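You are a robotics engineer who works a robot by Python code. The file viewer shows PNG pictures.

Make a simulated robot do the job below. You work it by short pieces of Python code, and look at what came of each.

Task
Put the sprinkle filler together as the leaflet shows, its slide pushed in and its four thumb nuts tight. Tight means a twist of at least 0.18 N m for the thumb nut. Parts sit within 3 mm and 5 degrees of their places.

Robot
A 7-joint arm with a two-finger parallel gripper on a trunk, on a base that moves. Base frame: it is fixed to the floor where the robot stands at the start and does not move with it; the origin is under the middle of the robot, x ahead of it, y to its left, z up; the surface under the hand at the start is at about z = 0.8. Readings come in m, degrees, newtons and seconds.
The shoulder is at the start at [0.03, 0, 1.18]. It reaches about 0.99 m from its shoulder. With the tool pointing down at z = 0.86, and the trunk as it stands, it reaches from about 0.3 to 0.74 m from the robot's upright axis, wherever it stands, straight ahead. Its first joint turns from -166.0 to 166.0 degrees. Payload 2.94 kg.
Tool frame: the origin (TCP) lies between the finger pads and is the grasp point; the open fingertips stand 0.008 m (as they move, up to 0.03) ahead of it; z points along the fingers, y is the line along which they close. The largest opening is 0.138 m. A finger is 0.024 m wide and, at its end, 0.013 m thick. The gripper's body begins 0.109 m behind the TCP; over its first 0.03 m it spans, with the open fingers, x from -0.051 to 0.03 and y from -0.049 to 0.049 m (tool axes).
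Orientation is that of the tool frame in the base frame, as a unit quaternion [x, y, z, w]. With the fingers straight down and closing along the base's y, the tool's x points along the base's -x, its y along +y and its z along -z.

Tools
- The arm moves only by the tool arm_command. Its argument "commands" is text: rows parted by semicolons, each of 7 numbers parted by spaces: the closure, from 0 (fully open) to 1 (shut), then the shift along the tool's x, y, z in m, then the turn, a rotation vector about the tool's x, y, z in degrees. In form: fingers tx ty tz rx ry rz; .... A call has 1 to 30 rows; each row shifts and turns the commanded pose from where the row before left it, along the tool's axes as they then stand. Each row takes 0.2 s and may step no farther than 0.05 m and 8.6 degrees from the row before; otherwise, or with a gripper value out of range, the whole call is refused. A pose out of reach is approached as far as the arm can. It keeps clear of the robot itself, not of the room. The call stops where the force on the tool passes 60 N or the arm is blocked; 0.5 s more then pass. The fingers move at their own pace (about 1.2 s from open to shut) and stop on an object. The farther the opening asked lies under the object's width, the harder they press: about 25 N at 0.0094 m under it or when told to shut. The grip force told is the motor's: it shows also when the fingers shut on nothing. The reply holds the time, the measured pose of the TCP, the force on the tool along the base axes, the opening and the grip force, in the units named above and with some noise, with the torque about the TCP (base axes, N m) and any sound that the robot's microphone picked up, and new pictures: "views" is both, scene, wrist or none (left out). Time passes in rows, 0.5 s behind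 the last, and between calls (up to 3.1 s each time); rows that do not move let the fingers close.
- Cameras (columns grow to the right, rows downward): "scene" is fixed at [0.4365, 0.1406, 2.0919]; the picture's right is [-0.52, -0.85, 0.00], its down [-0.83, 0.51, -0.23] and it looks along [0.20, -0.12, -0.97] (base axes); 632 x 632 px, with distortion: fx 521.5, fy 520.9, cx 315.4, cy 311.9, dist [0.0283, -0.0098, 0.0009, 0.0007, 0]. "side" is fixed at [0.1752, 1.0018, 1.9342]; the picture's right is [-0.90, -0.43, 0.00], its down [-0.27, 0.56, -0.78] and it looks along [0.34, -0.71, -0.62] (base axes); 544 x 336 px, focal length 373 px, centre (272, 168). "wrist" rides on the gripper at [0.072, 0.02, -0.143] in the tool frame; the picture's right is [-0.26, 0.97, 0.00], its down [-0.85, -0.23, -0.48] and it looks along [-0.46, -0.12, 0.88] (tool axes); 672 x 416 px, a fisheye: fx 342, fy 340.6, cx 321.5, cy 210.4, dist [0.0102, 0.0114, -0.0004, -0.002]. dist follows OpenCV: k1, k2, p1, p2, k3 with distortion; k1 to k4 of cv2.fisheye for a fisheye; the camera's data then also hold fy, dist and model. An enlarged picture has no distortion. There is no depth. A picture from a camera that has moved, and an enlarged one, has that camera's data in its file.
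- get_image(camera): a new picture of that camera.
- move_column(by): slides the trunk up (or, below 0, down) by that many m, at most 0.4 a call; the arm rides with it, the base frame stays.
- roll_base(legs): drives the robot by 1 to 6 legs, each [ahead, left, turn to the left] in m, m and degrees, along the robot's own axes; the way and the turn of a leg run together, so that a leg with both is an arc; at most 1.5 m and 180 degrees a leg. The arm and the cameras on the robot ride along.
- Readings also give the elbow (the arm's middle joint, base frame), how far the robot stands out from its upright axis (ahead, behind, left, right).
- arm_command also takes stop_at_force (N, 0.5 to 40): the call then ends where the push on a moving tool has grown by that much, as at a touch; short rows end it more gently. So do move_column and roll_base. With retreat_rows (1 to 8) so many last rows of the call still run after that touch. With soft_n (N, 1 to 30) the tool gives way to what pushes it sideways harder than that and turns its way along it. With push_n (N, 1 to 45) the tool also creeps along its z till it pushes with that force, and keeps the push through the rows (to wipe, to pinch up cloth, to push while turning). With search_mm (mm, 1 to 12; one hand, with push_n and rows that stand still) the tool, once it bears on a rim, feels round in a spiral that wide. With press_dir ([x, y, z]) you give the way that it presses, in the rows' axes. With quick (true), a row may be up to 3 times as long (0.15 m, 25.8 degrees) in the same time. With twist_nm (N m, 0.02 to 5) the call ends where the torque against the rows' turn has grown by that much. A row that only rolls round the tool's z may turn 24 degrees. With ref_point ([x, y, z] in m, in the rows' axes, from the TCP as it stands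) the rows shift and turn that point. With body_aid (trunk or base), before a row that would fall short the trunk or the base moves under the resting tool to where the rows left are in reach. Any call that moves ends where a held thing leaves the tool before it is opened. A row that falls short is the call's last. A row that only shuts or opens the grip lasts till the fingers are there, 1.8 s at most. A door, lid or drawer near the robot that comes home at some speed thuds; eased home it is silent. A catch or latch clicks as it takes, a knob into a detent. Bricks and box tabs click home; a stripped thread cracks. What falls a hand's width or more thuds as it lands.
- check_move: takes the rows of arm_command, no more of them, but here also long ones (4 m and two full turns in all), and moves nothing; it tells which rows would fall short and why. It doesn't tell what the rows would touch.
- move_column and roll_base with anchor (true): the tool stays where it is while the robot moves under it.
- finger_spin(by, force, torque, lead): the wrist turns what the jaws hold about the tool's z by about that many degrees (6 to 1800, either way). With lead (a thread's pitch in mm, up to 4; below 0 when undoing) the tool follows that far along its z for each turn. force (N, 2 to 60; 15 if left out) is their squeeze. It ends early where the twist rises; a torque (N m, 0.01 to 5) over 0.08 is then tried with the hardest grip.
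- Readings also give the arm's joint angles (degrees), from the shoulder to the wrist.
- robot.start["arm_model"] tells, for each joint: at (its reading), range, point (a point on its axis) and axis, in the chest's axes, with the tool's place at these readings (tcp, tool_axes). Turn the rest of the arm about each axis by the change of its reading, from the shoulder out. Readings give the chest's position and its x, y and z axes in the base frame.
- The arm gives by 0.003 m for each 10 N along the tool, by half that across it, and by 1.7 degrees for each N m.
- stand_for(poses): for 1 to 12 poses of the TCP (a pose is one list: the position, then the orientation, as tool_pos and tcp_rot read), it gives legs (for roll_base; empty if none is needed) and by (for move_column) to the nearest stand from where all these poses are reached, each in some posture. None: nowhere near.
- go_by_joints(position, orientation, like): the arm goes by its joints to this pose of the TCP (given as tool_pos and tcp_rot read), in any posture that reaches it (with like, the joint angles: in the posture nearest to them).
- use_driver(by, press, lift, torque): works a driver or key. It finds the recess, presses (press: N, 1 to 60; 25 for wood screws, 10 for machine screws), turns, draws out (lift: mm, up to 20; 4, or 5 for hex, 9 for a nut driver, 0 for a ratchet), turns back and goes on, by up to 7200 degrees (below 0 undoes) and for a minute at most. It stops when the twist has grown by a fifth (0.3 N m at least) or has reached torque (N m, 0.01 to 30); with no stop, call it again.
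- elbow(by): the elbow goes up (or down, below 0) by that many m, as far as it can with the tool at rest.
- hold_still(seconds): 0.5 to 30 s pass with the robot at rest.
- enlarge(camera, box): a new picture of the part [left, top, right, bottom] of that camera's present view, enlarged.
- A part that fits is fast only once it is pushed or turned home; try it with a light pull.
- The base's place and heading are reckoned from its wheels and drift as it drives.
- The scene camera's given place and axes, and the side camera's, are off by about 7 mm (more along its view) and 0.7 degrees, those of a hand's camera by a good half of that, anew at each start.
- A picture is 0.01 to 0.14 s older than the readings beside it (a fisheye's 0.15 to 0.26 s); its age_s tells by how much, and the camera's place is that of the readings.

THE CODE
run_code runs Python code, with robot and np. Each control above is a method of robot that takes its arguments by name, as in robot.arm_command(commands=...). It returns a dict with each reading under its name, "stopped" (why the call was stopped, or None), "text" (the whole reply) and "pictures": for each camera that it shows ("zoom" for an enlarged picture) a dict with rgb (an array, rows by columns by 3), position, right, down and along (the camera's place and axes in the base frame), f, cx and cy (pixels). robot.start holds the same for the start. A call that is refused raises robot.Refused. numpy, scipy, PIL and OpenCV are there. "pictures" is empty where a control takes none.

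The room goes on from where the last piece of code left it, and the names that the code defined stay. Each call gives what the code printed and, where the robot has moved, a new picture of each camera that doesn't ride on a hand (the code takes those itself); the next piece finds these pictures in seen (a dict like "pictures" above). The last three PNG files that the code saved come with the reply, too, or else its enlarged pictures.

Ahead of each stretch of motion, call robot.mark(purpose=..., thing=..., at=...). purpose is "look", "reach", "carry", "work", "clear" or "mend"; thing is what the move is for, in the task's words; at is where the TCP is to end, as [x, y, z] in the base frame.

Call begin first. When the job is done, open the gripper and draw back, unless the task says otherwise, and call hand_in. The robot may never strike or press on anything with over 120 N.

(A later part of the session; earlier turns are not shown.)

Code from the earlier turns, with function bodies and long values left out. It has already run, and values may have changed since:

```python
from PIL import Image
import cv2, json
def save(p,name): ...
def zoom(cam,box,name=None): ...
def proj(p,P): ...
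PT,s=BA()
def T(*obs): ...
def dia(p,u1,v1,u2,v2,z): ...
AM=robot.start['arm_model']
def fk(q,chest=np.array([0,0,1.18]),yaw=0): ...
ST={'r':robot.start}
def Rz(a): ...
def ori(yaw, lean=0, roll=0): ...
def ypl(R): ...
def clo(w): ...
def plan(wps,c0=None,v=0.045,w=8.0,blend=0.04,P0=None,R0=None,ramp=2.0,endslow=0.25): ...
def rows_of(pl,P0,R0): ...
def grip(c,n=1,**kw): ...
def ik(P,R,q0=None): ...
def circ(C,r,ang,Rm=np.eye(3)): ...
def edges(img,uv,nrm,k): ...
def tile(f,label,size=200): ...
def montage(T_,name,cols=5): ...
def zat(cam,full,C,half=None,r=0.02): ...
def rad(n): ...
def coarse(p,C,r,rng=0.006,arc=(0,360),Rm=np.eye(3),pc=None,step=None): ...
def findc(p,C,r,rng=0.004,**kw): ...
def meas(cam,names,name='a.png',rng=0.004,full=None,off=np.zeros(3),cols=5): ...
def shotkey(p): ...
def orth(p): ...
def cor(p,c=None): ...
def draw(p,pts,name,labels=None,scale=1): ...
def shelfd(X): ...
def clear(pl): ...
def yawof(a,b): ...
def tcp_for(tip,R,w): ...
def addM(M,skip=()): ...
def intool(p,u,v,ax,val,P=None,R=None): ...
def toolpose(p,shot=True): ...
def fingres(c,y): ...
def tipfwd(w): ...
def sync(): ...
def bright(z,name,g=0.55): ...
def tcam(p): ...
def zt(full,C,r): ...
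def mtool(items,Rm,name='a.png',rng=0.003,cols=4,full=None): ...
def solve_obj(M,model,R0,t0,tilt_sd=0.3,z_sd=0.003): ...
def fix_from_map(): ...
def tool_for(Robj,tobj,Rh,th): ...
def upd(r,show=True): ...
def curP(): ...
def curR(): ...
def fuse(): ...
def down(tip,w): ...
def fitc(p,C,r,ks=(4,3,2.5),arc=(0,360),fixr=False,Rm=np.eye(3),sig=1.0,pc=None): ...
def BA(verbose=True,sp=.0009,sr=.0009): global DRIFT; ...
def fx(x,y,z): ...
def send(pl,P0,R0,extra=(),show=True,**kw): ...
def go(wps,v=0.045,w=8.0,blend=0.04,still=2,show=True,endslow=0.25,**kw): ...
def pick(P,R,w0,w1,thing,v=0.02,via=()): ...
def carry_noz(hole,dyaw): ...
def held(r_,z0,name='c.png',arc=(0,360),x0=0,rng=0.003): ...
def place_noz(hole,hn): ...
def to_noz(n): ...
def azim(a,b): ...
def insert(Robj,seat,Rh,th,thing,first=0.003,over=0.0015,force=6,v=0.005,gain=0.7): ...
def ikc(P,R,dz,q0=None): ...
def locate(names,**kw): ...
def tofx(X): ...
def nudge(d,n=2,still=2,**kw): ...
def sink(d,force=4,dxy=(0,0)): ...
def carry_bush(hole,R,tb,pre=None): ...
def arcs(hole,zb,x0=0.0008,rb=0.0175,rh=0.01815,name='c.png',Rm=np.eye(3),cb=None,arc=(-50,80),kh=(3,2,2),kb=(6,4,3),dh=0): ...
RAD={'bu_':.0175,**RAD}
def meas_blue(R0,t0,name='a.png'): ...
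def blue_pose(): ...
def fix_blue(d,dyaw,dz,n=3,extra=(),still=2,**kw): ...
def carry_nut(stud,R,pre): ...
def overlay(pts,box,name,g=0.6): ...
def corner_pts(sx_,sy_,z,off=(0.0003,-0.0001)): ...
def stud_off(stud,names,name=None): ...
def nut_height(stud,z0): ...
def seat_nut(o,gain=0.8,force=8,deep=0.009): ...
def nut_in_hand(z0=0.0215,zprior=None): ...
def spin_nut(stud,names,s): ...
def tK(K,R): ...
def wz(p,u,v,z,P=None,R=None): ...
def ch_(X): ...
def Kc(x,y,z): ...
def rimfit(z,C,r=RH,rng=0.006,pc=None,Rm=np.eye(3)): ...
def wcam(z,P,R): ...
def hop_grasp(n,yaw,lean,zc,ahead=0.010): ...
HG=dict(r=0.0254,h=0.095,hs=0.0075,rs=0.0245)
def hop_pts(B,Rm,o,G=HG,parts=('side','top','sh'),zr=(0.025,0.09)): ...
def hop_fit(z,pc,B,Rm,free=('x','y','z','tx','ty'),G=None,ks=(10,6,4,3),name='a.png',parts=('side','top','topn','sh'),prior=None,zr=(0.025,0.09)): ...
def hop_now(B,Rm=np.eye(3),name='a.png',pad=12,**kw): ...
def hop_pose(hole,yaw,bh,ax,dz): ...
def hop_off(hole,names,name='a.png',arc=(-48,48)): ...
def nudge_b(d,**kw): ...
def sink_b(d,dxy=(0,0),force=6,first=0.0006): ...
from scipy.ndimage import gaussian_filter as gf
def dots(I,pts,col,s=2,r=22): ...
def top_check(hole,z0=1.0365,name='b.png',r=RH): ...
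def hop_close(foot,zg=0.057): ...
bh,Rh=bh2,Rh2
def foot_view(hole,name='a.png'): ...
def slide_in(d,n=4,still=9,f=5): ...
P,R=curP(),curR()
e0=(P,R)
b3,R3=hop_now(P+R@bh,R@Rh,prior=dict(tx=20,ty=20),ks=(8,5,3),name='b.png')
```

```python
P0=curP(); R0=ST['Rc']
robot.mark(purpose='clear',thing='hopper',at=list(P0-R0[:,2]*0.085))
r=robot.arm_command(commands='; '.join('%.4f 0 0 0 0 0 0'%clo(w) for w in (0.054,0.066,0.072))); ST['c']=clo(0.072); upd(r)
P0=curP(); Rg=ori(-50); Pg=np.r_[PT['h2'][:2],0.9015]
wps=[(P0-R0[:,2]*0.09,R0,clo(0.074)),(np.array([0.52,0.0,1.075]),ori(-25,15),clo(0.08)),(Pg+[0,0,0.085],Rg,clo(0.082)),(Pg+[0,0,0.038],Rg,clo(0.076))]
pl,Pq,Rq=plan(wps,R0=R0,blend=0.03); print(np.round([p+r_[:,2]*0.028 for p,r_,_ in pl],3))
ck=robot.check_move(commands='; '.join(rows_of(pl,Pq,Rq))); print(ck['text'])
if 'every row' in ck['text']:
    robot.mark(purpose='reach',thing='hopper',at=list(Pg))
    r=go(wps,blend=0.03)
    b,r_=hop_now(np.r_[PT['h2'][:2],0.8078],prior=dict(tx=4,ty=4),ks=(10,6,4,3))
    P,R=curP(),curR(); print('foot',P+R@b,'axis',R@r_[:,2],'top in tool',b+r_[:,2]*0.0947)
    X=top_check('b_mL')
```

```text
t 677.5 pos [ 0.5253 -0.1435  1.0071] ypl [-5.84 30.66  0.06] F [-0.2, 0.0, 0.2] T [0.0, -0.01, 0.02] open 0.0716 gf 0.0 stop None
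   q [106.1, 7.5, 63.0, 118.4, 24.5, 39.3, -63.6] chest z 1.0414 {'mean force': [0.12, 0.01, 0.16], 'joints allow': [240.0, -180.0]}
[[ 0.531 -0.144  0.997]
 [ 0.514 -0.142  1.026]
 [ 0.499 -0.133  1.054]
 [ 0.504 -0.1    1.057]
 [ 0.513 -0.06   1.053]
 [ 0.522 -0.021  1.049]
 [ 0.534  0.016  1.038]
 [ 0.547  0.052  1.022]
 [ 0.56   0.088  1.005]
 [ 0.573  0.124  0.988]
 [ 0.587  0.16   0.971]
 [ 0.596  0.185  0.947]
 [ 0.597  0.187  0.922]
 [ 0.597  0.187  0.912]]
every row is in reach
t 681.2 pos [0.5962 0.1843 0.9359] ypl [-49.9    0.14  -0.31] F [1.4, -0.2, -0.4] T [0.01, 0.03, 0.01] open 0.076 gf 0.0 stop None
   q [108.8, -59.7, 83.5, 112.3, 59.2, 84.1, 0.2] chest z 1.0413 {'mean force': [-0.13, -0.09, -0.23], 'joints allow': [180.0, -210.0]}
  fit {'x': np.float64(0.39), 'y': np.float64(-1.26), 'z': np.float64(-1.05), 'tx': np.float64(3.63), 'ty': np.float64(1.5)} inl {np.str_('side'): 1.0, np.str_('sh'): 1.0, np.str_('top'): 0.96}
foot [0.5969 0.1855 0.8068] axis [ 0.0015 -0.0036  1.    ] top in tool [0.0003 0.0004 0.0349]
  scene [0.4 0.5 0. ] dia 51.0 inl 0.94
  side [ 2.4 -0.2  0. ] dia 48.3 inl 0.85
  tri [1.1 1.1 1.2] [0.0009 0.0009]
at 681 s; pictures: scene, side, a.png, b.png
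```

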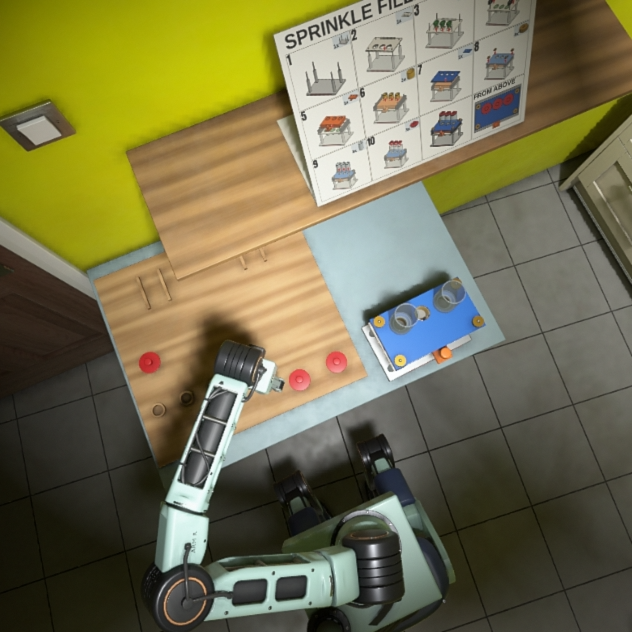

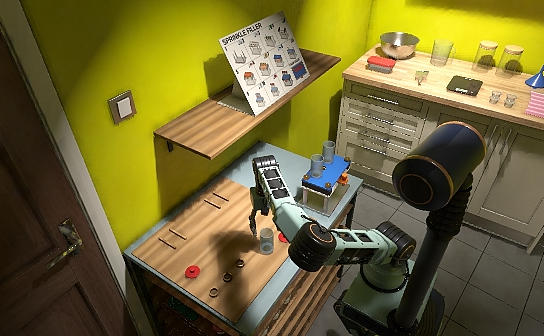

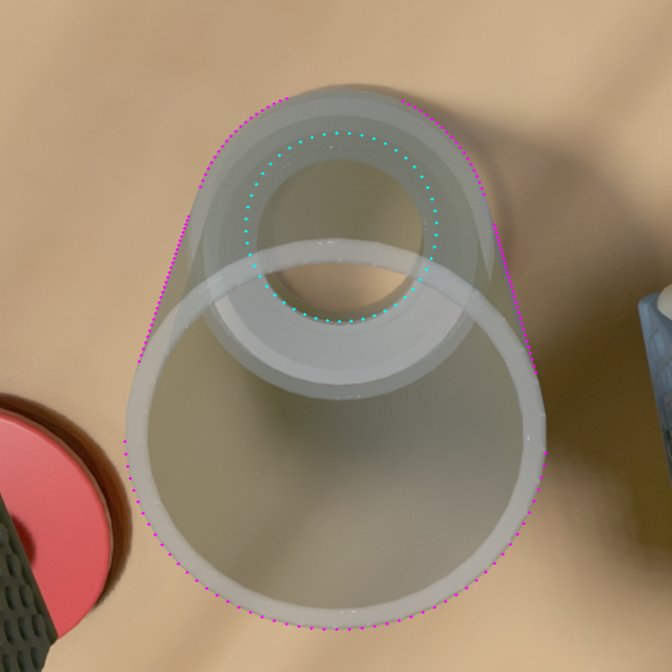

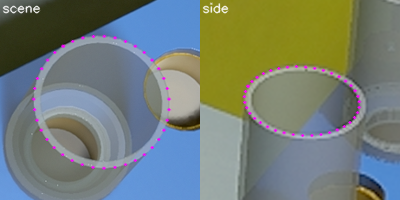

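```python
P,R=curP(),curR(); tp=b+r_[:,2]*0.0947
Pg=P+R@(tp*[1,1,1]); Rg=ST['Rc']
r=go([(Pg,Rg,clo(0.064))],v=0.025)
foot=np.array([0.5969,0.1855,0.8068])
b,r_=hop_now(foot,prior=dict(tx=4,ty=4),ks=(10,6,4,3),parts=('side','top','topn','sh'),name=None); gp=b+r_[:,2]*0.08; print('grip point in tool',gp)
d=np.clip(gp[:2]*0.7,-0.003,0.003)
r=robot.arm_command(commands='%.4f 0 %.5f 0 0 0 0; %.4f 0 0 0 0 0 0; %.4f 0 0 0 0 0 0; %.4f 0 0 0 0 0 0'%(clo(0.058),d[1],clo(0.050),clo(0.040),clo(0.040))); ST['c']=clo(0.040); upd(r)
bh,Rh=hop_now(foot,prior=dict(tx=10,ty=10),ks=(10,6,4,3),parts=('side','top','topn','sh'))
P,R=curP(),curR(); vt=R[2].copy(); print('foot',P+R@bh,'axis',R@Rh[:,2],'in tool',bh, Rh[:,2], 'vertical in tool',vt)
```

```text
t 683.0 pos [0.5967 0.1861 0.9023] ypl [-49.95  -0.06  -0.41] F [-1.1, 0.1, -0.5] T [0.0, -0.01, 0.03] open 0.0637 gf 0.0 stop None
   q [109.5, -61.9, 87.0, 114.5, 62.6, 81.1, -1.0] chest z 1.0413 {'mean force': [-0.3, -0.2, -0.09], 'joints allow': [180.0, -210.0]}
  fit {'x': np.float64(-0.7), 'y': np.float64(0.72), 'z': np.float64(0.77), 'tx': np.float64(3.52), 'ty': np.float64(2.49)} inl {np.str_('side'): 0.98, np.str_('sh'): 1.0, np.str_('topn'): 0.95, np.str_('top'): 0.96}
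grip point in tool [-0.0006 -0.0003  0.0154]
t 684.6 pos [0.5967 0.1861 0.9024] ypl [-49.95  -0.06  -0.41] F [-0.7, 0.4, -0.7] T [0.02, -0.03, -0.02] open 0.0507 gf 22.8 stop None
   q [109.5, -61.9, 87.0, 114.5, 62.6, 81.1, -1.0] chest z 1.0413 {'mean force': [-0.3, 0.34, -0.25], 'joints allow': [180.0, -210.0]}
  fit {'x': np.float64(-0.55), 'y': np.float64(0.77), 'z': np.float64(0.82), 'tx': np.float64(3.29), 'ty': np.float64(2.63)} inl {np.str_('side'): 0.85, np.str_('sh'): 1.0, np.str_('topn'): 0.95, np.str_('top'): 0.96}
foot [0.5964 0.1863 0.8076] axis [ 0.0026 -0.0033  1.    ] in tool [-0.0004  0.0004  0.0954] [-0.0031 -0.0071 -1.    ] vertical in tool [ 0.0011 -0.007  -1.    ]
at 685 s; pictures: scene, side, a.png
```

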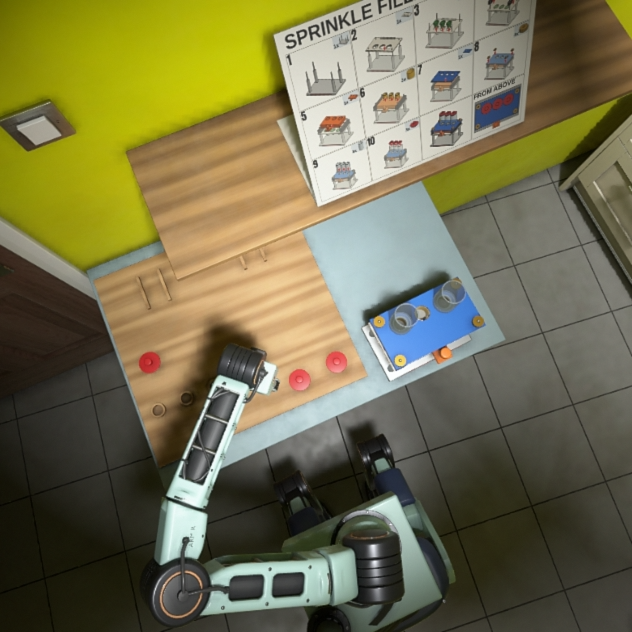

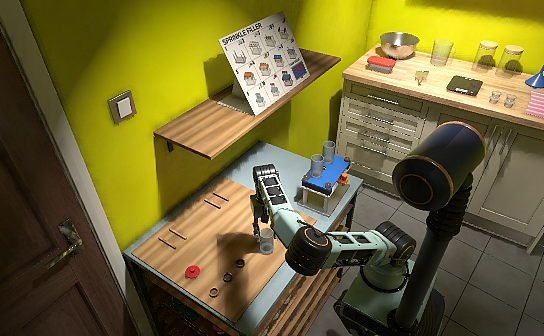

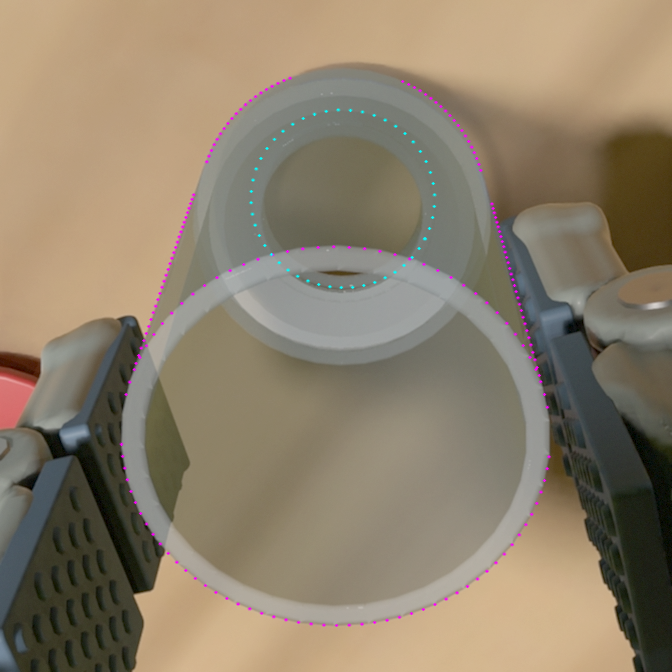

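```python
c=ST['c']; P0=curP(); Rp=ori(-95.7); Ph=np.r_[PT['b_mM'][:2],1.0445]-Rp@np.array([bh[0],0,bh[2]])
wps=[(P0+[0,0,0.06],ST['Rc'],c),(np.r_[0.56,-0.03,Ph[2]+0.022],ori(-80),c),(Ph+[0,0,0.024],Rp,c),(Ph,Rp,c)]
pl,Pq,Rq=plan(wps,R0=ST['Rc'],v=0.045,blend=0.03); print(np.round([p+r_@bh for p,r_,_ in pl],3))
ck=robot.check_move(commands='; '.join(rows_of(pl,Pq,Rq))); print(ck['text'])
if 'every row' in ck['text']:
    robot.mark(purpose='carry',thing='hopper',at=list(Ph-[0,0,0.103]))
    r=go(wps,v=0.045,blend=0.03)
    P,R=curP(),curR()
    bh,Rh=hop_now(P+R@bh,R@Rh,prior=dict(tx=10,ty=10),ks=(8,5,3),parts=('side','top','topn','sh'),name='b.png'); print(bh,Rh[:,2])
    save(robot.get_image(camera='wrist')['pictures']['wrist'],'c.png')
    M=locate(['pFL_top','pBL_top','pFR_top','pBR_top']); P,R=curP(),curR(); print('foot - hole',((P+R@bh-PT['b_mM'])*1000).round(1),'tilt',np.degrees((R@Rh[:,2])[:2]).round(2))
```

```text
[[ 0.597  0.186  0.825]
 [ 0.596  0.184  0.857]
 [ 0.593  0.162  0.89 ]
 [ 0.588  0.131  0.918]
 [ 0.582  0.1    0.947]
 [ 0.577  0.069  0.975]
 [ 0.572  0.038  1.003]
 [ 0.567  0.007  1.032]
 [ 0.561 -0.024  1.058]
 [ 0.554 -0.063  1.067]
 [ 0.545 -0.104  1.067]
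 [ 0.537 -0.146  1.068]
 [ 0.528 -0.187  1.068]
 [ 0.525 -0.2    1.055]
 [ 0.525 -0.2    1.044]]
would fall short: row 12, 13, 14 (row 12: joint 1 at its end (1 is at the shoulder); short by 0.012 m and 1.0 degrees; another posture of the arm reaches the last pose; with body_aid the robot looks for a place from which the rows are in reach)
at 685 s; pictures: scene, side
```

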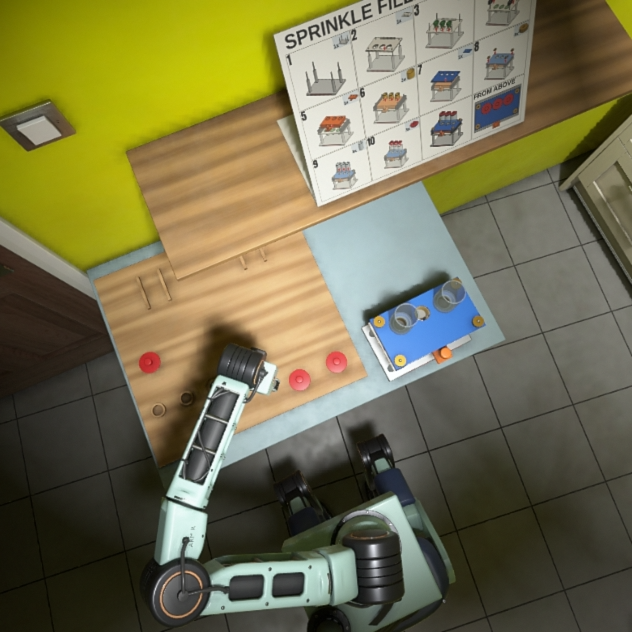

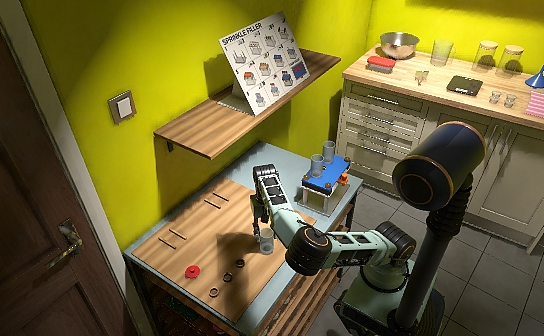

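```python
for dz in (0.08,0.11,0.14):
    D=np.array([0,0,dz])
    wps2=[(np.r_[0.565,-0.02,Ph[2]+0.02]-D,ori(-78),c),(Ph+[0,0,0.022]-D,Rp,c),(Ph-D,Rp,c),(Ph-D-[0,0,0.1],Rp,c)]
    pl,Pq,Rq=plan(wps2,R0=ST['Rc'],v=0.045,blend=0.03)
    ck=robot.check_move(commands='; '.join(rows_of(pl,Pq,Rq))); print(dz,ck['text'], [k for k in ck])
print(AM['range'])
```

```text
0.08 would fall short: row 11 (row 11: joint 1 at its end (1 is at the shoulder); short by 0.039 m and 4.0 degrees; another posture of the arm reaches the last pose; with body_aid the robot looks for a place from which the rows are in reach) ['stopped', 'text', 'would fall short', 'pictures']
0.11 would fall short: row 11 (row 11: joint 1 at its end (1 is at the shoulder); short by 0.037 m and 4.0 degrees; another posture of the arm reaches the last pose; with body_aid the robot looks for a place from which the rows are in reach) ['stopped', 'text', 'would fall short', 'pictures']
0.14 would fall short: row 11 (row 11: joint 1 at its end (1 is at the shoulder); short by 0.035 m and 3.0 degrees; another posture of the arm reaches the last pose; with body_aid the robot looks for a place from which the rows are in reach) ['stopped', 'text', 'would fall short', 'pictures']
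[[-164.0, 164.0], [-84.0, 118.0], [-147.0, 147.0], [2.0, 147.0], [-164.0, 164.0], [-115.0, 115.0], [-172.0, 172.0]]
at 685 s; pictures: scene, side
```

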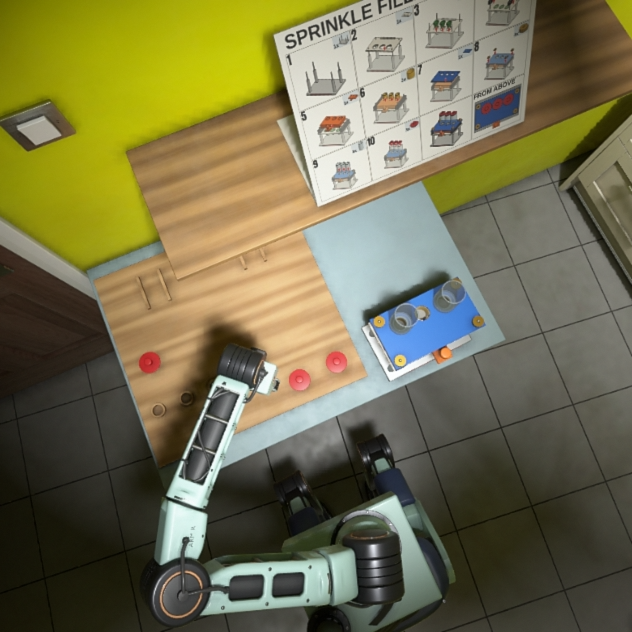

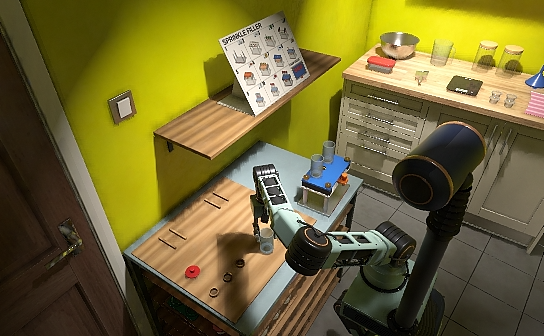

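```python
for via in ((0.50,-0.02),(0.48,-0.03),(0.46,-0.04),(0.44,-0.05),(0.47,0.02),(0.44,-0.0)):
  for yw in (-70,):
    wps2=[(P0+[0,0,0.05],ST['Rc'],c),(np.r_[via,Ph[2]+0.0],ori(yw),c),(Ph+[0,0,0.026],Rp,c),(Ph,Rp,c),(Ph-[0,0,0.1],Rp,c)]
    pl,Pq,Rq=plan(wps2,R0=ST['Rc'],v=0.045,blend=0.03)
    ck=robot.check_move(commands='; '.join(rows_of(pl,Pq,Rq))); print(via,yw,len(pl),ck['text'][:130])
```

```text
(0.5, -0.02) -70 17 every row is in reach
(0.48, -0.03) -70 17 every row is in reach
(0.46, -0.04) -70 17 every row is in reach
(0.44, -0.05) -70 18 every row is in reach
(0.47, 0.02) -70 18 every row is in reach
(0.44, -0.0) -70 18 every row is in reach
at 685 s; pictures: scene, side
```

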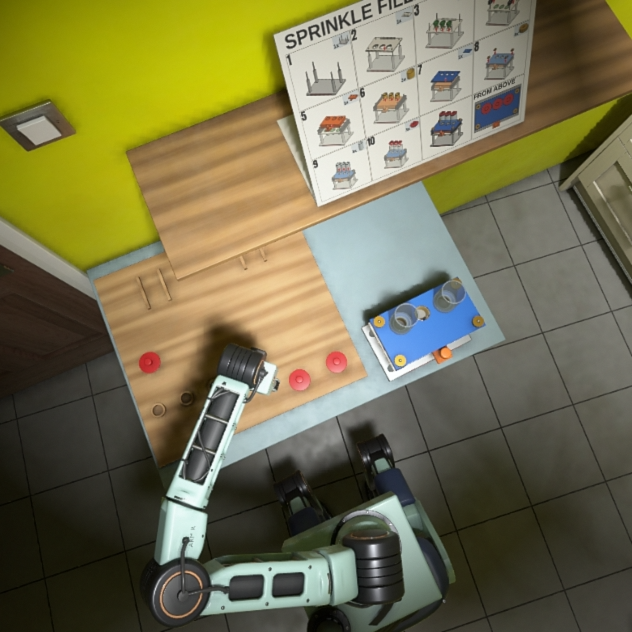

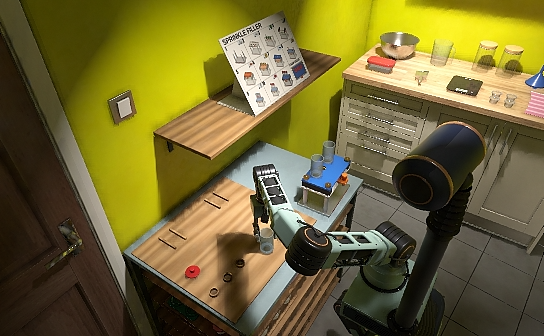

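```python
wps=[(P0+[0,0,0.05],ST['Rc'],c),(np.r_[0.47,-0.02,Ph[2]+0.012],ori(-70),c),(Ph+[0,0,0.028],Rp,c),(Ph+[0,0,0.002],Rp,c)]
pl,Pq,Rq=plan(wps,R0=ST['Rc'],v=0.042,blend=0.03); print(np.round([p+r_@bh for p,r_,_ in pl],3))
ck=robot.check_move(commands='; '.join(rows_of(pl,Pq,Rq))); print(ck['text'])
if 'every row' in ck['text']:
    robot.mark(purpose='carry',thing='hopper',at=list(Ph-[0,0,0.103]))
    r=go(wps,v=0.042,blend=0.03)
    P,R=curP(),curR()
    bh,Rh=hop_now(P+R@bh,R@Rh,prior=dict(tx=10,ty=10),ks=(8,5,3),parts=('side','top','topn','sh'),name='b.png'); print(bh,Rh[:,2])
    save(robot.get_image(camera='wrist')['pictures']['wrist'],'c.png')
    M=locate(['pFL_top','pBL_top','pFR_top','pBR_top']); P,R=curP(),curR(); print('foot - hole',((P+R@bh-PT['b_mM'])*1000).round(1),'tilt',np.degrees((R@Rh[:,2])[:2]).round(2))
```

```text
[[ 0.597  0.186  0.824]
 [ 0.594  0.183  0.855]
 [ 0.581  0.16   0.883]
 [ 0.564  0.133  0.909]
 [ 0.547  0.106  0.935]
 [ 0.531  0.079  0.961]
 [ 0.514  0.052  0.987]
 [ 0.498  0.025  1.013]
 [ 0.481 -0.003  1.039]
 [ 0.476 -0.034  1.057]
 [ 0.487 -0.073  1.061]
 [ 0.499 -0.112  1.065]
 [ 0.511 -0.151  1.068]
 [ 0.522 -0.19   1.071]
 [ 0.525 -0.2    1.057]
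 [ 0.525 -0.2    1.046]]
every row is in reach
t 689.5 pos [ 0.522  -0.1976  1.1409] ypl [-96.  -0.   0.] F [-1.2, -0.1, -0.6] T [0.0, 0.01, 0.0] open 0.0507 gf 23.1 stop None
   q [74.1, 29.8, 59.1, 67.1, -25.4, 95.9, 66.0] chest z 1.0416 {'mean force': [0.17, -0.24, -0.81], 'joints allow': [120.0, -250.0]}
  fit {'x': np.float64(-0.14), 'y': np.float64(0.25), 'z': np.float64(-0.43), 'tx': np.float64(2.93), 'ty': np.float64(3.21)} inl {np.str_('side'): 0.9, np.str_('sh'): 0.93, np.str_('topn'): 0.95, np.str_('top'): 0.94}
[0.     0.0004 0.0957] [-0.0082 -0.0069 -0.9999]
pFL_top d(mm) [0.1 0.1] dia 4.1 inl 1.00
pBL_top d(mm) [-0.  0.] dia 4.1 inl 1.00
pFR_top d(mm) [0.2 0.3] dia 4.0 inl 1.00
pBR_top d(mm) [ 4.2 -2.4] dia 2.9 inl 0.57
  located with ['pFL_top', 'pBL_top', 'pFR_top'] shift [-0.  -0.1  0.3] rot [-0.  0.  0.] res [0.2 0.2 0.2] -> [ 0.5221 -0.1978  1.141 ] [-96.04   0.05  -0.02]
foot - hole [-2.6  1.9 96.8] tilt [-0.42 -0.38]
at 690 s; pictures: scene, side, b.png, c.png, a.png
```

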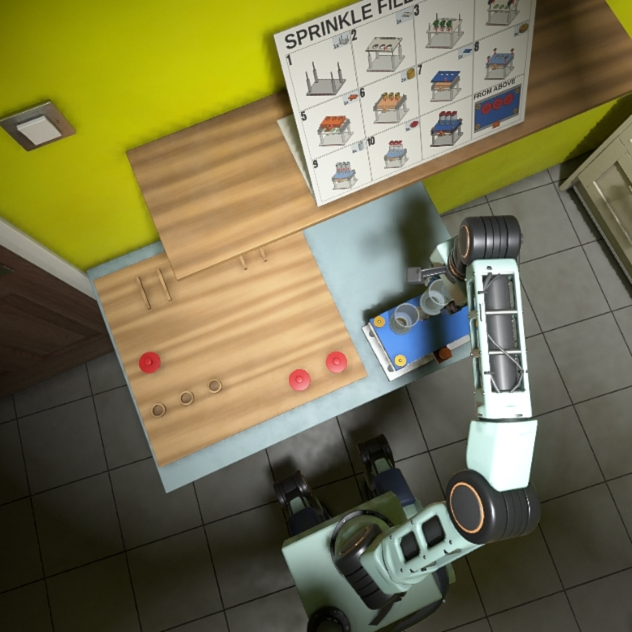

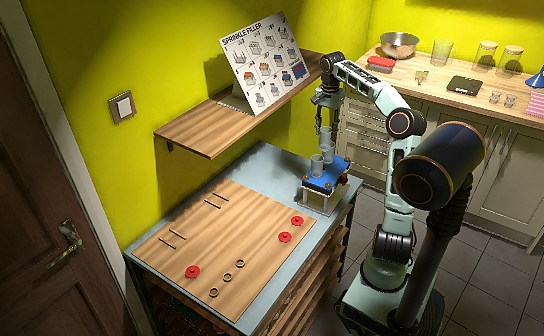

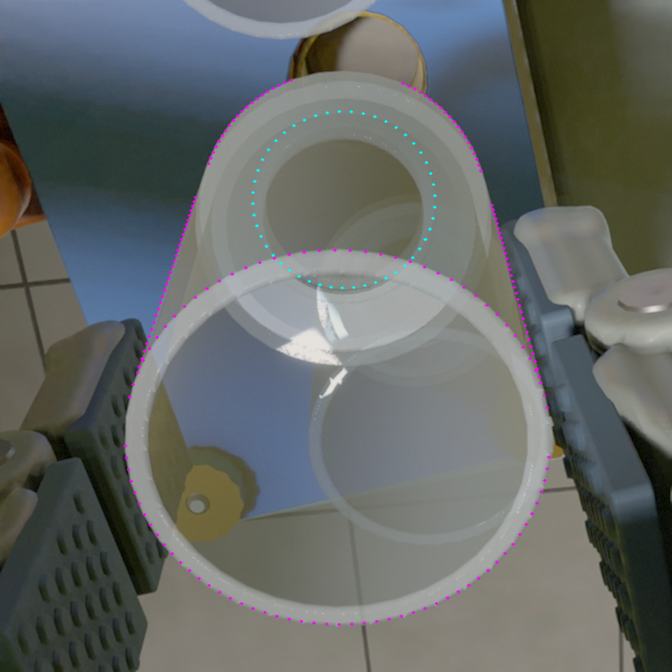

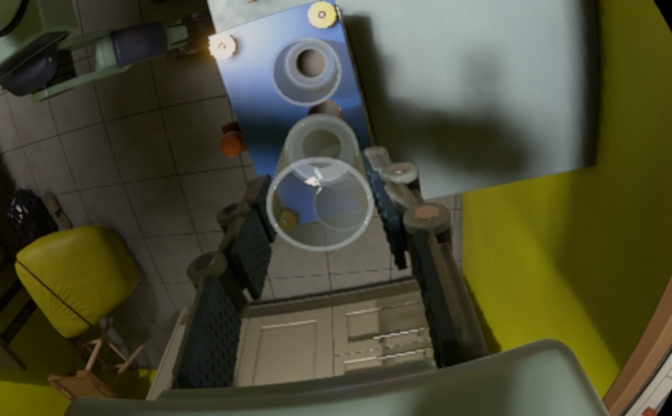

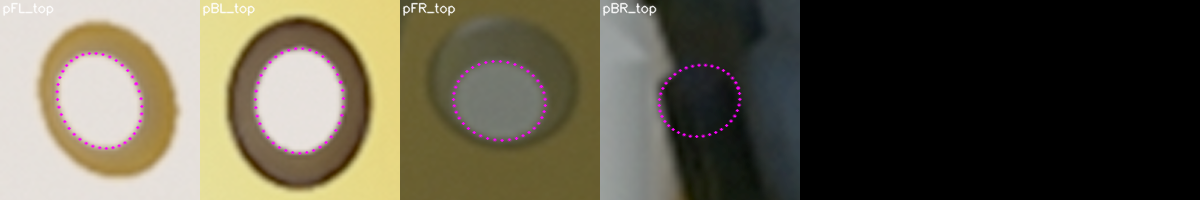

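```python
P,R=curP(),curR(); d=PT['b_mM']-(P+R@bh); c=ST['c']; Rc=ST['Rc']
wps=[(P+np.r_[d[:2]*0.85,-0.007],Rc,c),(P+np.r_[d[:2]*0.85,d[2]+0.006],Rc,c)]
r=go(wps,v=0.012,blend=0.004,stop_at_force=6)
P,R=curP(),curR()
save(robot.get_image(camera='wrist')['pictures']['wrist'],'c.png')
M=locate(['pFL_top','pBL_top','pFR_top']); P,R=curP(),curR(); print('foot - hole',((P+R@bh-PT['b_mM'])*1000).round(1),'tilt',np.degrees((R@Rh[:,2])[:2]).round(2)); foot_view('b_mM','b.png')
```

```text
t 693.9 pos [ 0.5255 -0.2013  1.0513] ypl [-96.  -0.   0.] F [-0.9, -0.8, -0.3] T [-0.03, 0.01, -0.03] open 0.0507 gf 22.4 stop None
   q [76.6, 31.4, 57.6, 80.6, -26.3, 82.3, 68.1] chest z 1.0414 {'mean force': [0.34, -0.09, -0.52], 'joints allow': [120.0, -260.0]}
pFL_top d(mm) [-0.6  0.3] dia 4.1 inl 1.00
pFR_top d(mm) [-1.1 -0. ] dia 4.2 inl 0.74
  located with ['pFL_top', 'pFR_top'] shift [ 0.6 -0.3 -0.4] rot [ 0.01 -0.01  0.03] res [0.4 0.6] -> [ 0.5265 -0.2011  1.0508] [-96.05  -0.01  -0.04]
foot - hole [ 1.8 -1.3  6.6] tilt [-0.41 -0.43]
at 694 s; pictures: scene, side, c.png, a.png, b.png
```

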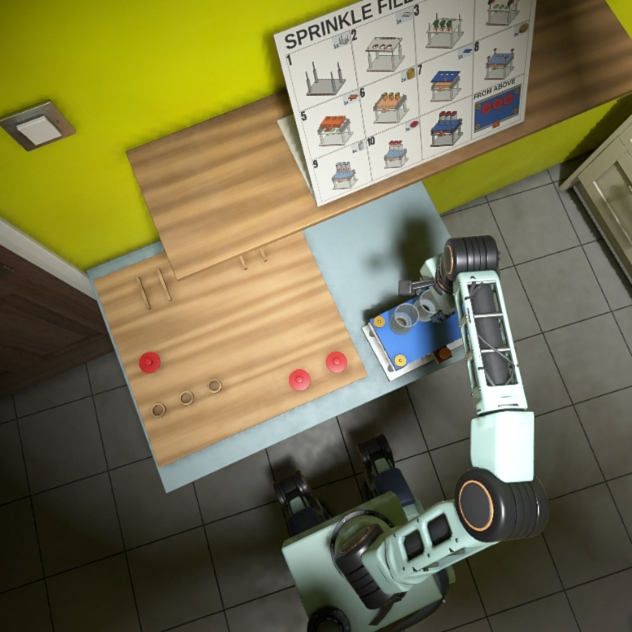

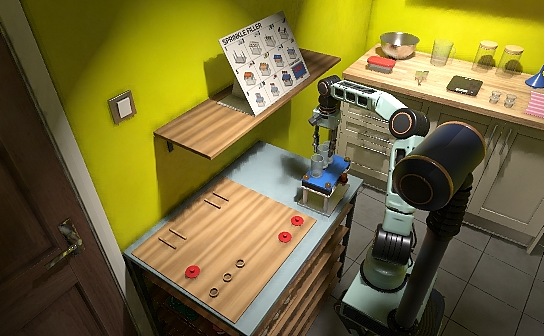

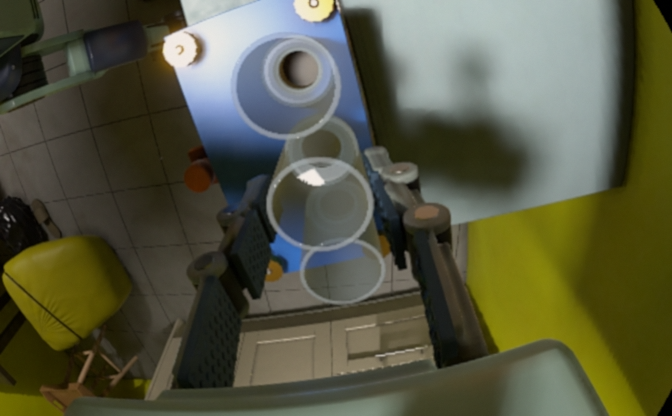

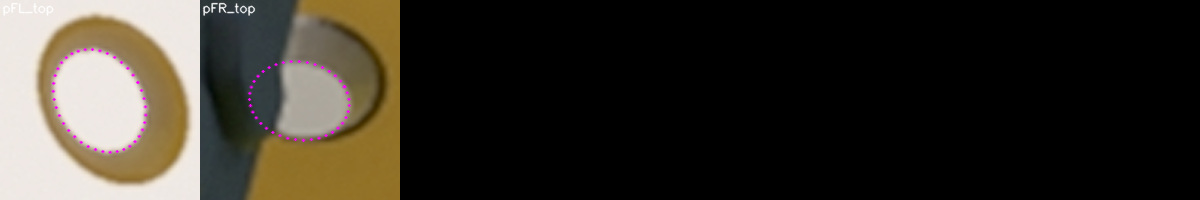

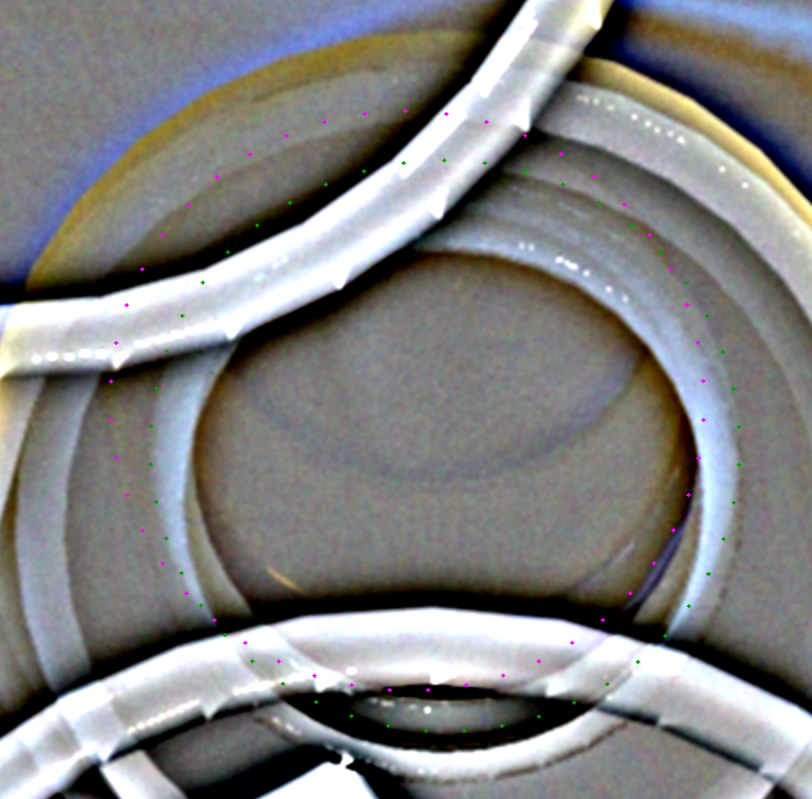

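```python
P,R=curP(),curR(); top=np.r_[PT['b_mL'][:2],1.0362]
m=mtool({'hL':(R.T@(top-P),HG['r'])},R.T,name='b.png',rng=0.002,cols=1)['hL']; Ct=m['o']+(m['C']-m['o'])*HG['r']/m['r']
PT['hL_top']=P+R@Ct; RAD['hL_top']=HG['r']; print(PT['hL_top'],top,rad('hL_top'))
nudge_b([-0.0014,0.0010,-0.0048])
M=locate(['pFL_top','hL_top'],rng=0.002); P,R=curP(),curR(); print('foot - hole',((P+R@bh-PT['b_mM'])*1000).round(1),'tilt',np.degrees((R@Rh[:,2])[:2]).round(2)); foot_view('b_mM','c.png')
```

```text
hL d(mm) [0.5 0.1] dia 50.8 inl 0.99
[ 0.531  -0.1448  1.0351] [ 0.5307 -0.1449  1.0362] 0.002
t 694.7 pos [ 0.5253 -0.2011  1.0464] ypl [-96.  -0.   0.] F [-0.2, -0.8, -0.5] T [-0.01, 0.0, 0.04] open 0.0507 gf 22.7 stop None
   q [76.9, 31.2, 57.5, 81.5, -26.2, 81.5, 68.1] chest z 1.0414 {'mean force': [-0.18, -0.21, -0.67], 'joints allow': [120.0, -260.0]}
pFL_top d(mm) [0.6 0.1] dia 4.1 inl 1.00
hL_top d(mm) [1.7 2. ] dia 3.0 inl 0.39
  located with ['pFL_top'] shift [-0.4 -0.1  0.2] rot [0. 0. 0.] res [0.1] -> [ 0.5252 -0.2003  1.0471] [-96.04  -0.03   0.  ]
foot - hole [ 0.6 -0.5  2.9] tilt [-0.45 -0.45]
at 695 s; pictures: scene, side, b.png, a.png, c.png
```

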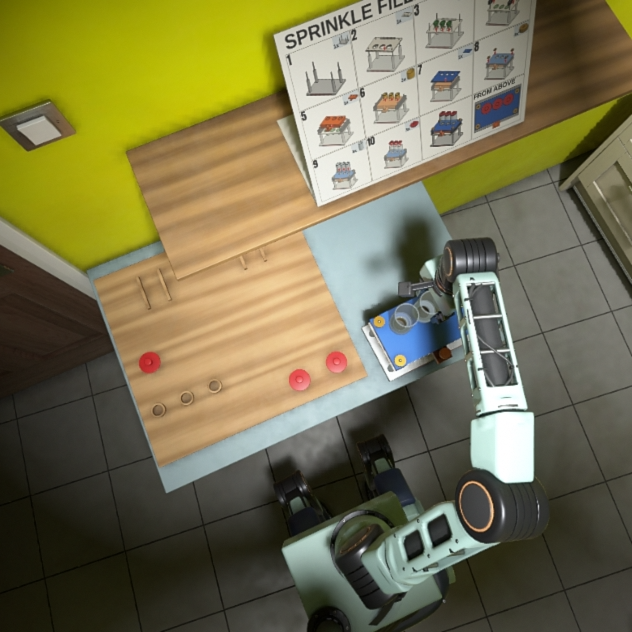

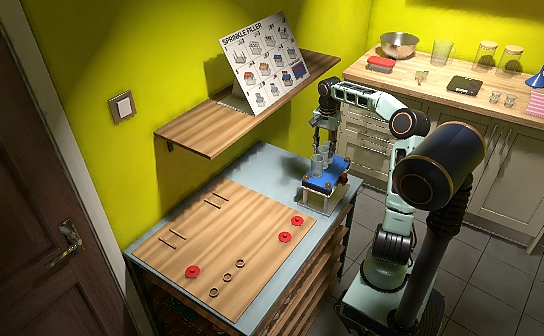

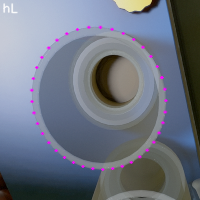

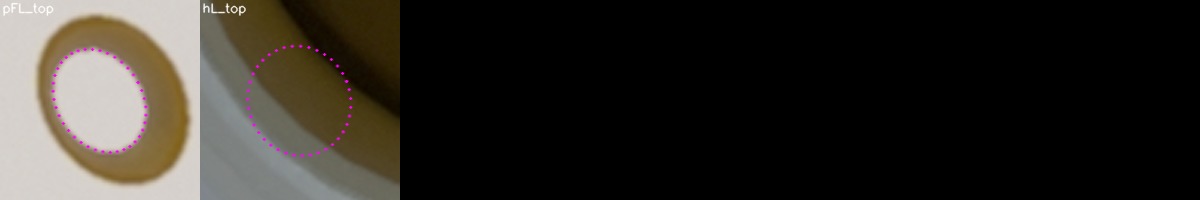

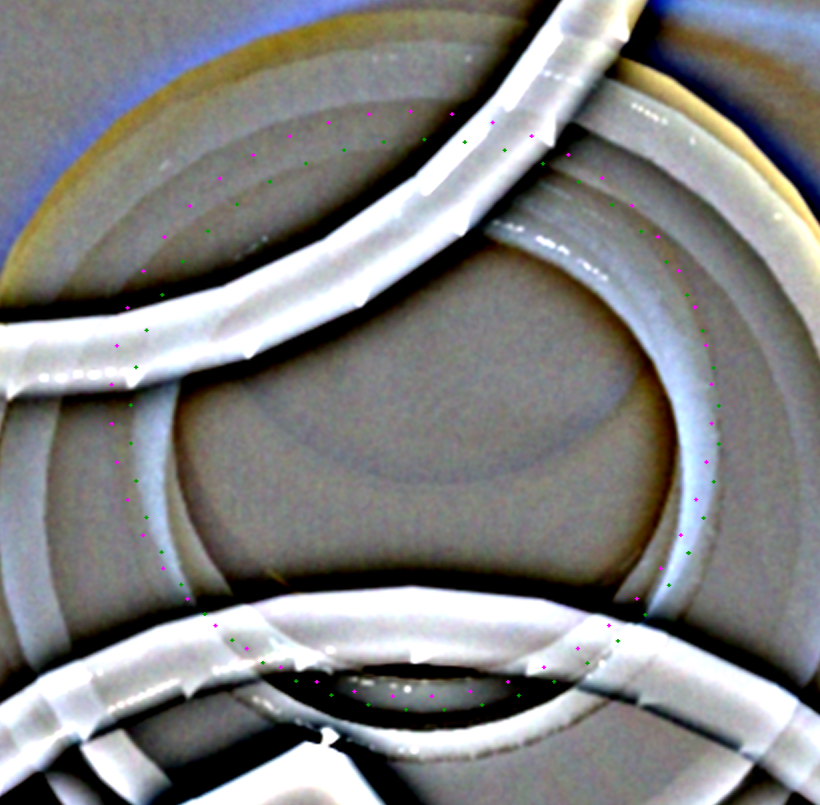

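```python
PT['hLrim']=PT.pop('hL_top'); RAD.pop('hL_top'); RAD['hLrim']=HG['r']; print(rad('hLrim'))
M=locate(['pFL_top','hLrim'],rng=0.002); P,R=curP(),curR(); e0=(P,R)
b3,R3=hop_now(P+R@bh,R@Rh,prior=dict(tx=10,ty=10),ks=(6,4,3),parts=('side','top','topn','sh'),name='b.png'); ST['est']=e0
print('foot - hole',((P+R@bh-PT['b_mM'])*1000).round(1),((P+R@b3-PT['b_mM'])*1000).round(1))
```

```text
0.02558
pFL_top d(mm) [0.6 0.1] dia 4.1 inl 1.00
hLrim d(mm) [0.4 0. ] dia 51.2 inl 0.97
  located with ['pFL_top', 'hLrim'] shift [-0.4 -0.   0.1] rot [-0.    0.01  0.01] res [0.2 0.1] -> [ 0.5252 -0.2003  1.047 ] [-96.03  -0.02  -0.  ]
  fit {'x': np.float64(0.29), 'y': np.float64(0.29), 'z': np.float64(0.01), 'tx': np.float64(-0.59), 'ty': np.float64(-0.3)} inl {np.str_('side'): 0.9, np.str_('sh'): 0.97, np.str_('topn'): 0.95, np.str_('top'): 0.9}
foot - hole [ 0.6 -0.5  2.8] [ 0.6 -0.5  2.9]
at 695 s; pictures: a.png, b.png
```

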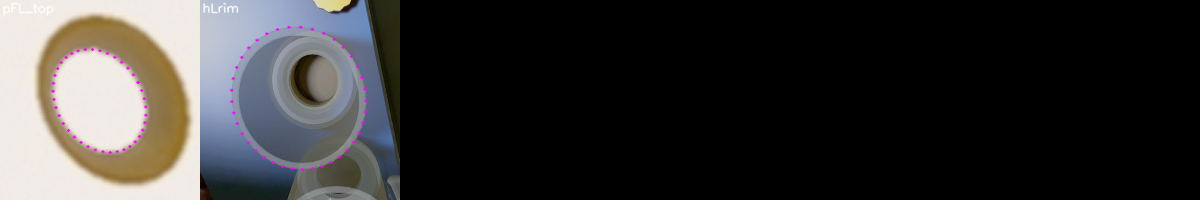

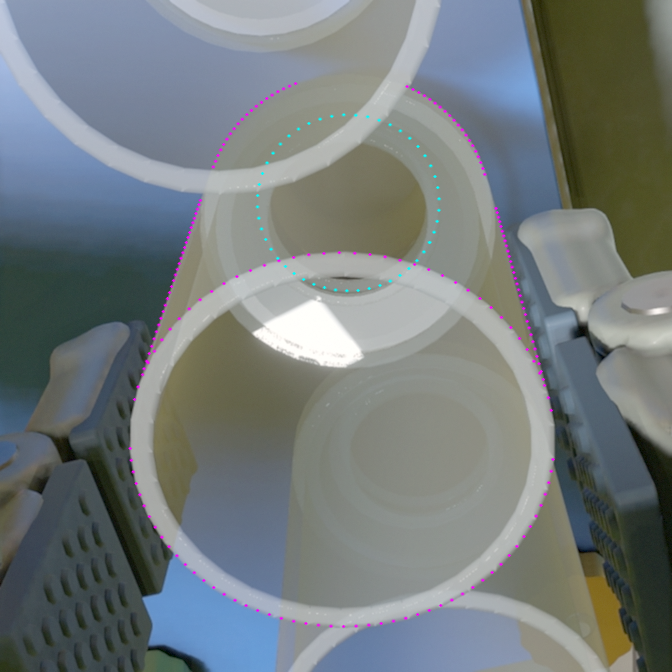

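```python
r=slide_in((-0.0007,0.0006),n=4,still=8)
M=locate(['pFL_top','hLrim'],rng=0.002); P,R=curP(),curR(); e0=(P,R)
b3,R3=hop_now(P+R@bh,R@Rh,prior=dict(tx=10,ty=10),ks=(6,4,3),parts=('side','top','topn','sh'),name='b.png'); ST['est']=e0
print('in hand moved',((b3-bh)*1000).round(1),'foot - hole',((P+R@b3-PT['b_mM'])*1000).round(1),'tilt',np.degrees((R@R3[:,2])[:2]).round(2))
```

```text
t 697.3 pos [ 0.5234 -0.1999  1.0347] ypl [-96.     0.09  -0.08] F [-0.2, -0.9, 3.5] T [-0.04, 0.11, -0.01] open 0.0507 gf 22.6 stop None
   q [77.0, 31.2, 57.0, 83.2, -26.4, 79.8, 68.4] chest z 1.0414 {'mean force': [0.0, 0.16, 3.47], 'joints allow': [120.0, -260.0]}
  sank mm 12.3
pFL_top d(mm) [ 0.3 -0.5] dia 4.0 inl 1.00
hLrim d(mm) [-0.1 -0.3] dia 50.9 inl 0.99
  located with ['pFL_top', 'hLrim'] shift [0.1 0.4 0.5] rot [0.01 0.01 0.  ] res [0.5 0.4] -> [ 0.5241 -0.1991  1.0361] [-96.01   0.13  -0.09]
  fit {'x': np.float64(0.27), 'y': np.float64(-0.36), 'z': np.float64(-0.44), 'tx': np.float64(-0.49), 'ty': np.float64(-0.77)} inl {np.str_('side'): 0.91, np.str_('sh'): 0.97, np.str_('topn'): 0.95, np.str_('top'): 0.94}
in hand moved [-0. -0. -0.] foot - hole [-0.7  0.4 -8.1] tilt [-0.34 -0.26]
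at 697 s; pictures: scene, side, a.png, b.png
```

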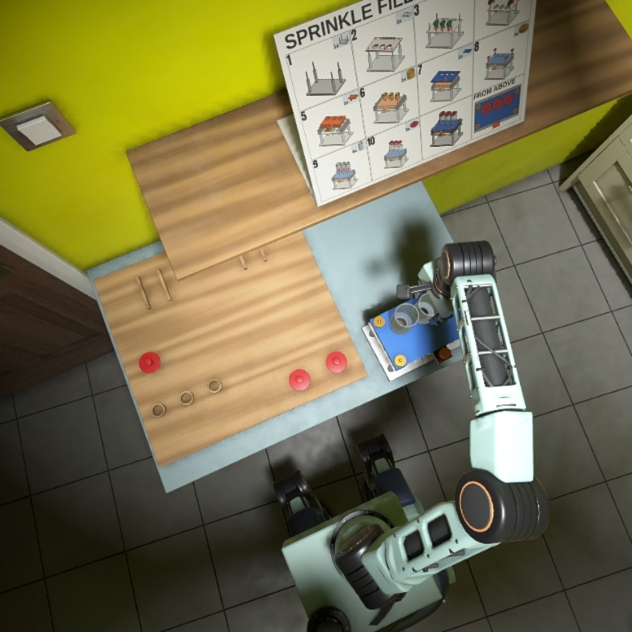

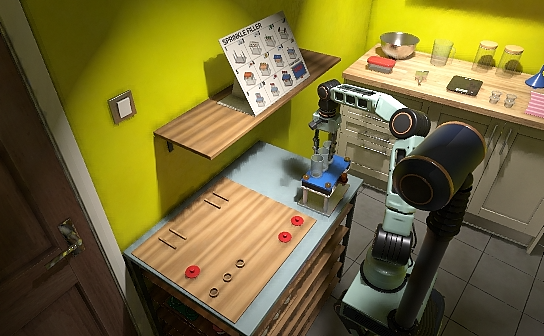

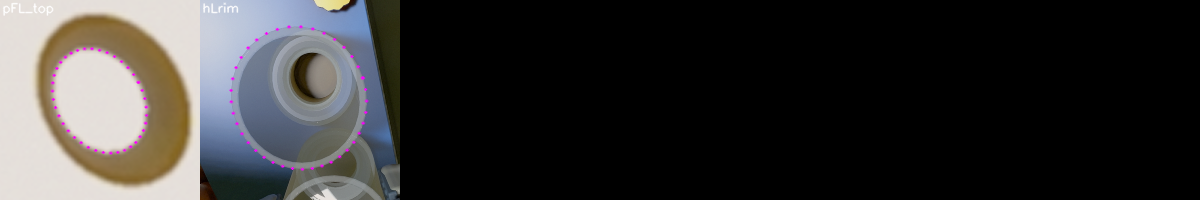

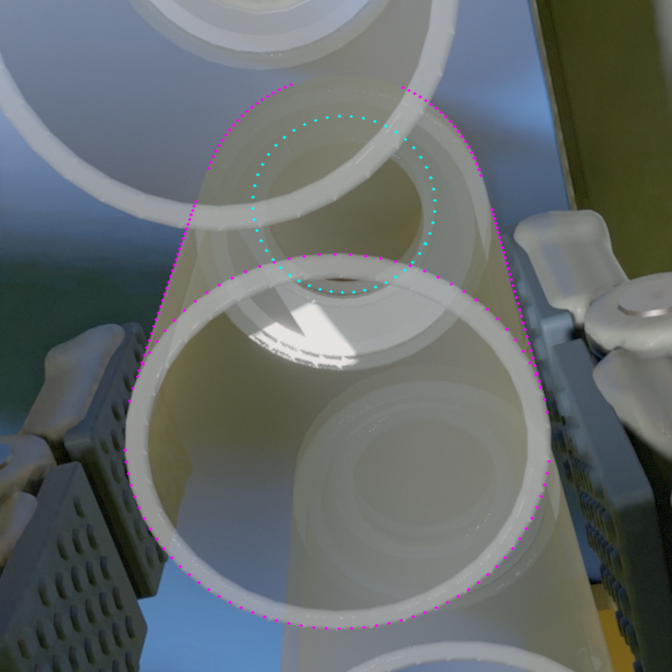

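```python
P0=curP()
robot.mark(purpose='clear',thing='hopper',at=list(P0+[0,0,0.055]))
r=robot.arm_command(commands='; '.join('%.4f 0 0 0 0 0 0'%clo(w) for w in (0.054,0.066,0.068,0.068))); ST['c']=clo(0.068); upd(r)
M=locate(['pFL_top','hLrim'],rng=0.002,name=None); P,R=curP(),curR()
ZR=1.0353
m=mtool({n:(R.T@(np.r_[PT[h][:2],ZR]-P),HG['r']) for n,h in (('L','b_mL'),('M','b_mM'),('R','b_mR'))},R.T,name='a.png',rng=0.002,cols=3)
for n,h in (('L','b_mL'),('M','b_mM'),('R','b_mR')):
    Ct=m[n]['o']+(m[n]['C']-m[n]['o'])*HG['r']/m[n]['r']; print(n,((P+R@Ct-np.r_[PT[h][:2],ZR])*1000).round(2))
zl=zoom('side',[272,212,312,248],'b.png')
full=robot.get_image(camera='scene')['pictures']['scene']; 
for n in ('lidA_k','lidB_k','lidC_k'): print(n,PT[n],rad(n))
```

```text
t 699.7 pos [ 0.5232 -0.1999  1.0349] ypl [-96.  -0.   0.] F [0.0, -0.1, 0.4] T [-0.01, -0.01, -0.01] open 0.0681 gf 0.0 stop None
   q [77.1, 31.1, 57.1, 83.2, -26.2, 79.8, 68.2] chest z 1.0414 {'mean force': [0.16, -0.09, 0.14], 'joints allow': [120.0, -260.0]}
pFL_top d(mm) [ 0.  -0.2] dia 4.1 inl 1.00
hLrim d(mm) [-0.1 -0.3] dia 51.2 inl 1.00
  located with ['pFL_top', 'hLrim'] shift [0.  0.2 0.1] rot [-0.  0.  0.] res [0.2 0.2] -> [ 0.524  -0.1991  1.0365] [-95.99  -0.02  -0.02]
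L d(mm) [0.3 0.1] dia 51.1 inl 0.99
M d(mm) [-1.   0.1] dia 51.1 inl 0.96
R d(mm) [ 0.5 -0.5] dia 51.1 inl 0.76
L [ 0.32  0.04 -0.12]
M [-1.07 -0.02 -0.29]
R [ 0.45 -0.65 -0.17]
lidA_k [0.5468 0.0081 0.8313] 0.0088
lidB_k [0.5583 0.1075 0.8313] 0.0088
lidC_k [0.7898 0.3941 0.8313] 0.0088
at 700 s; pictures: scene, side, a.png, b.png
```

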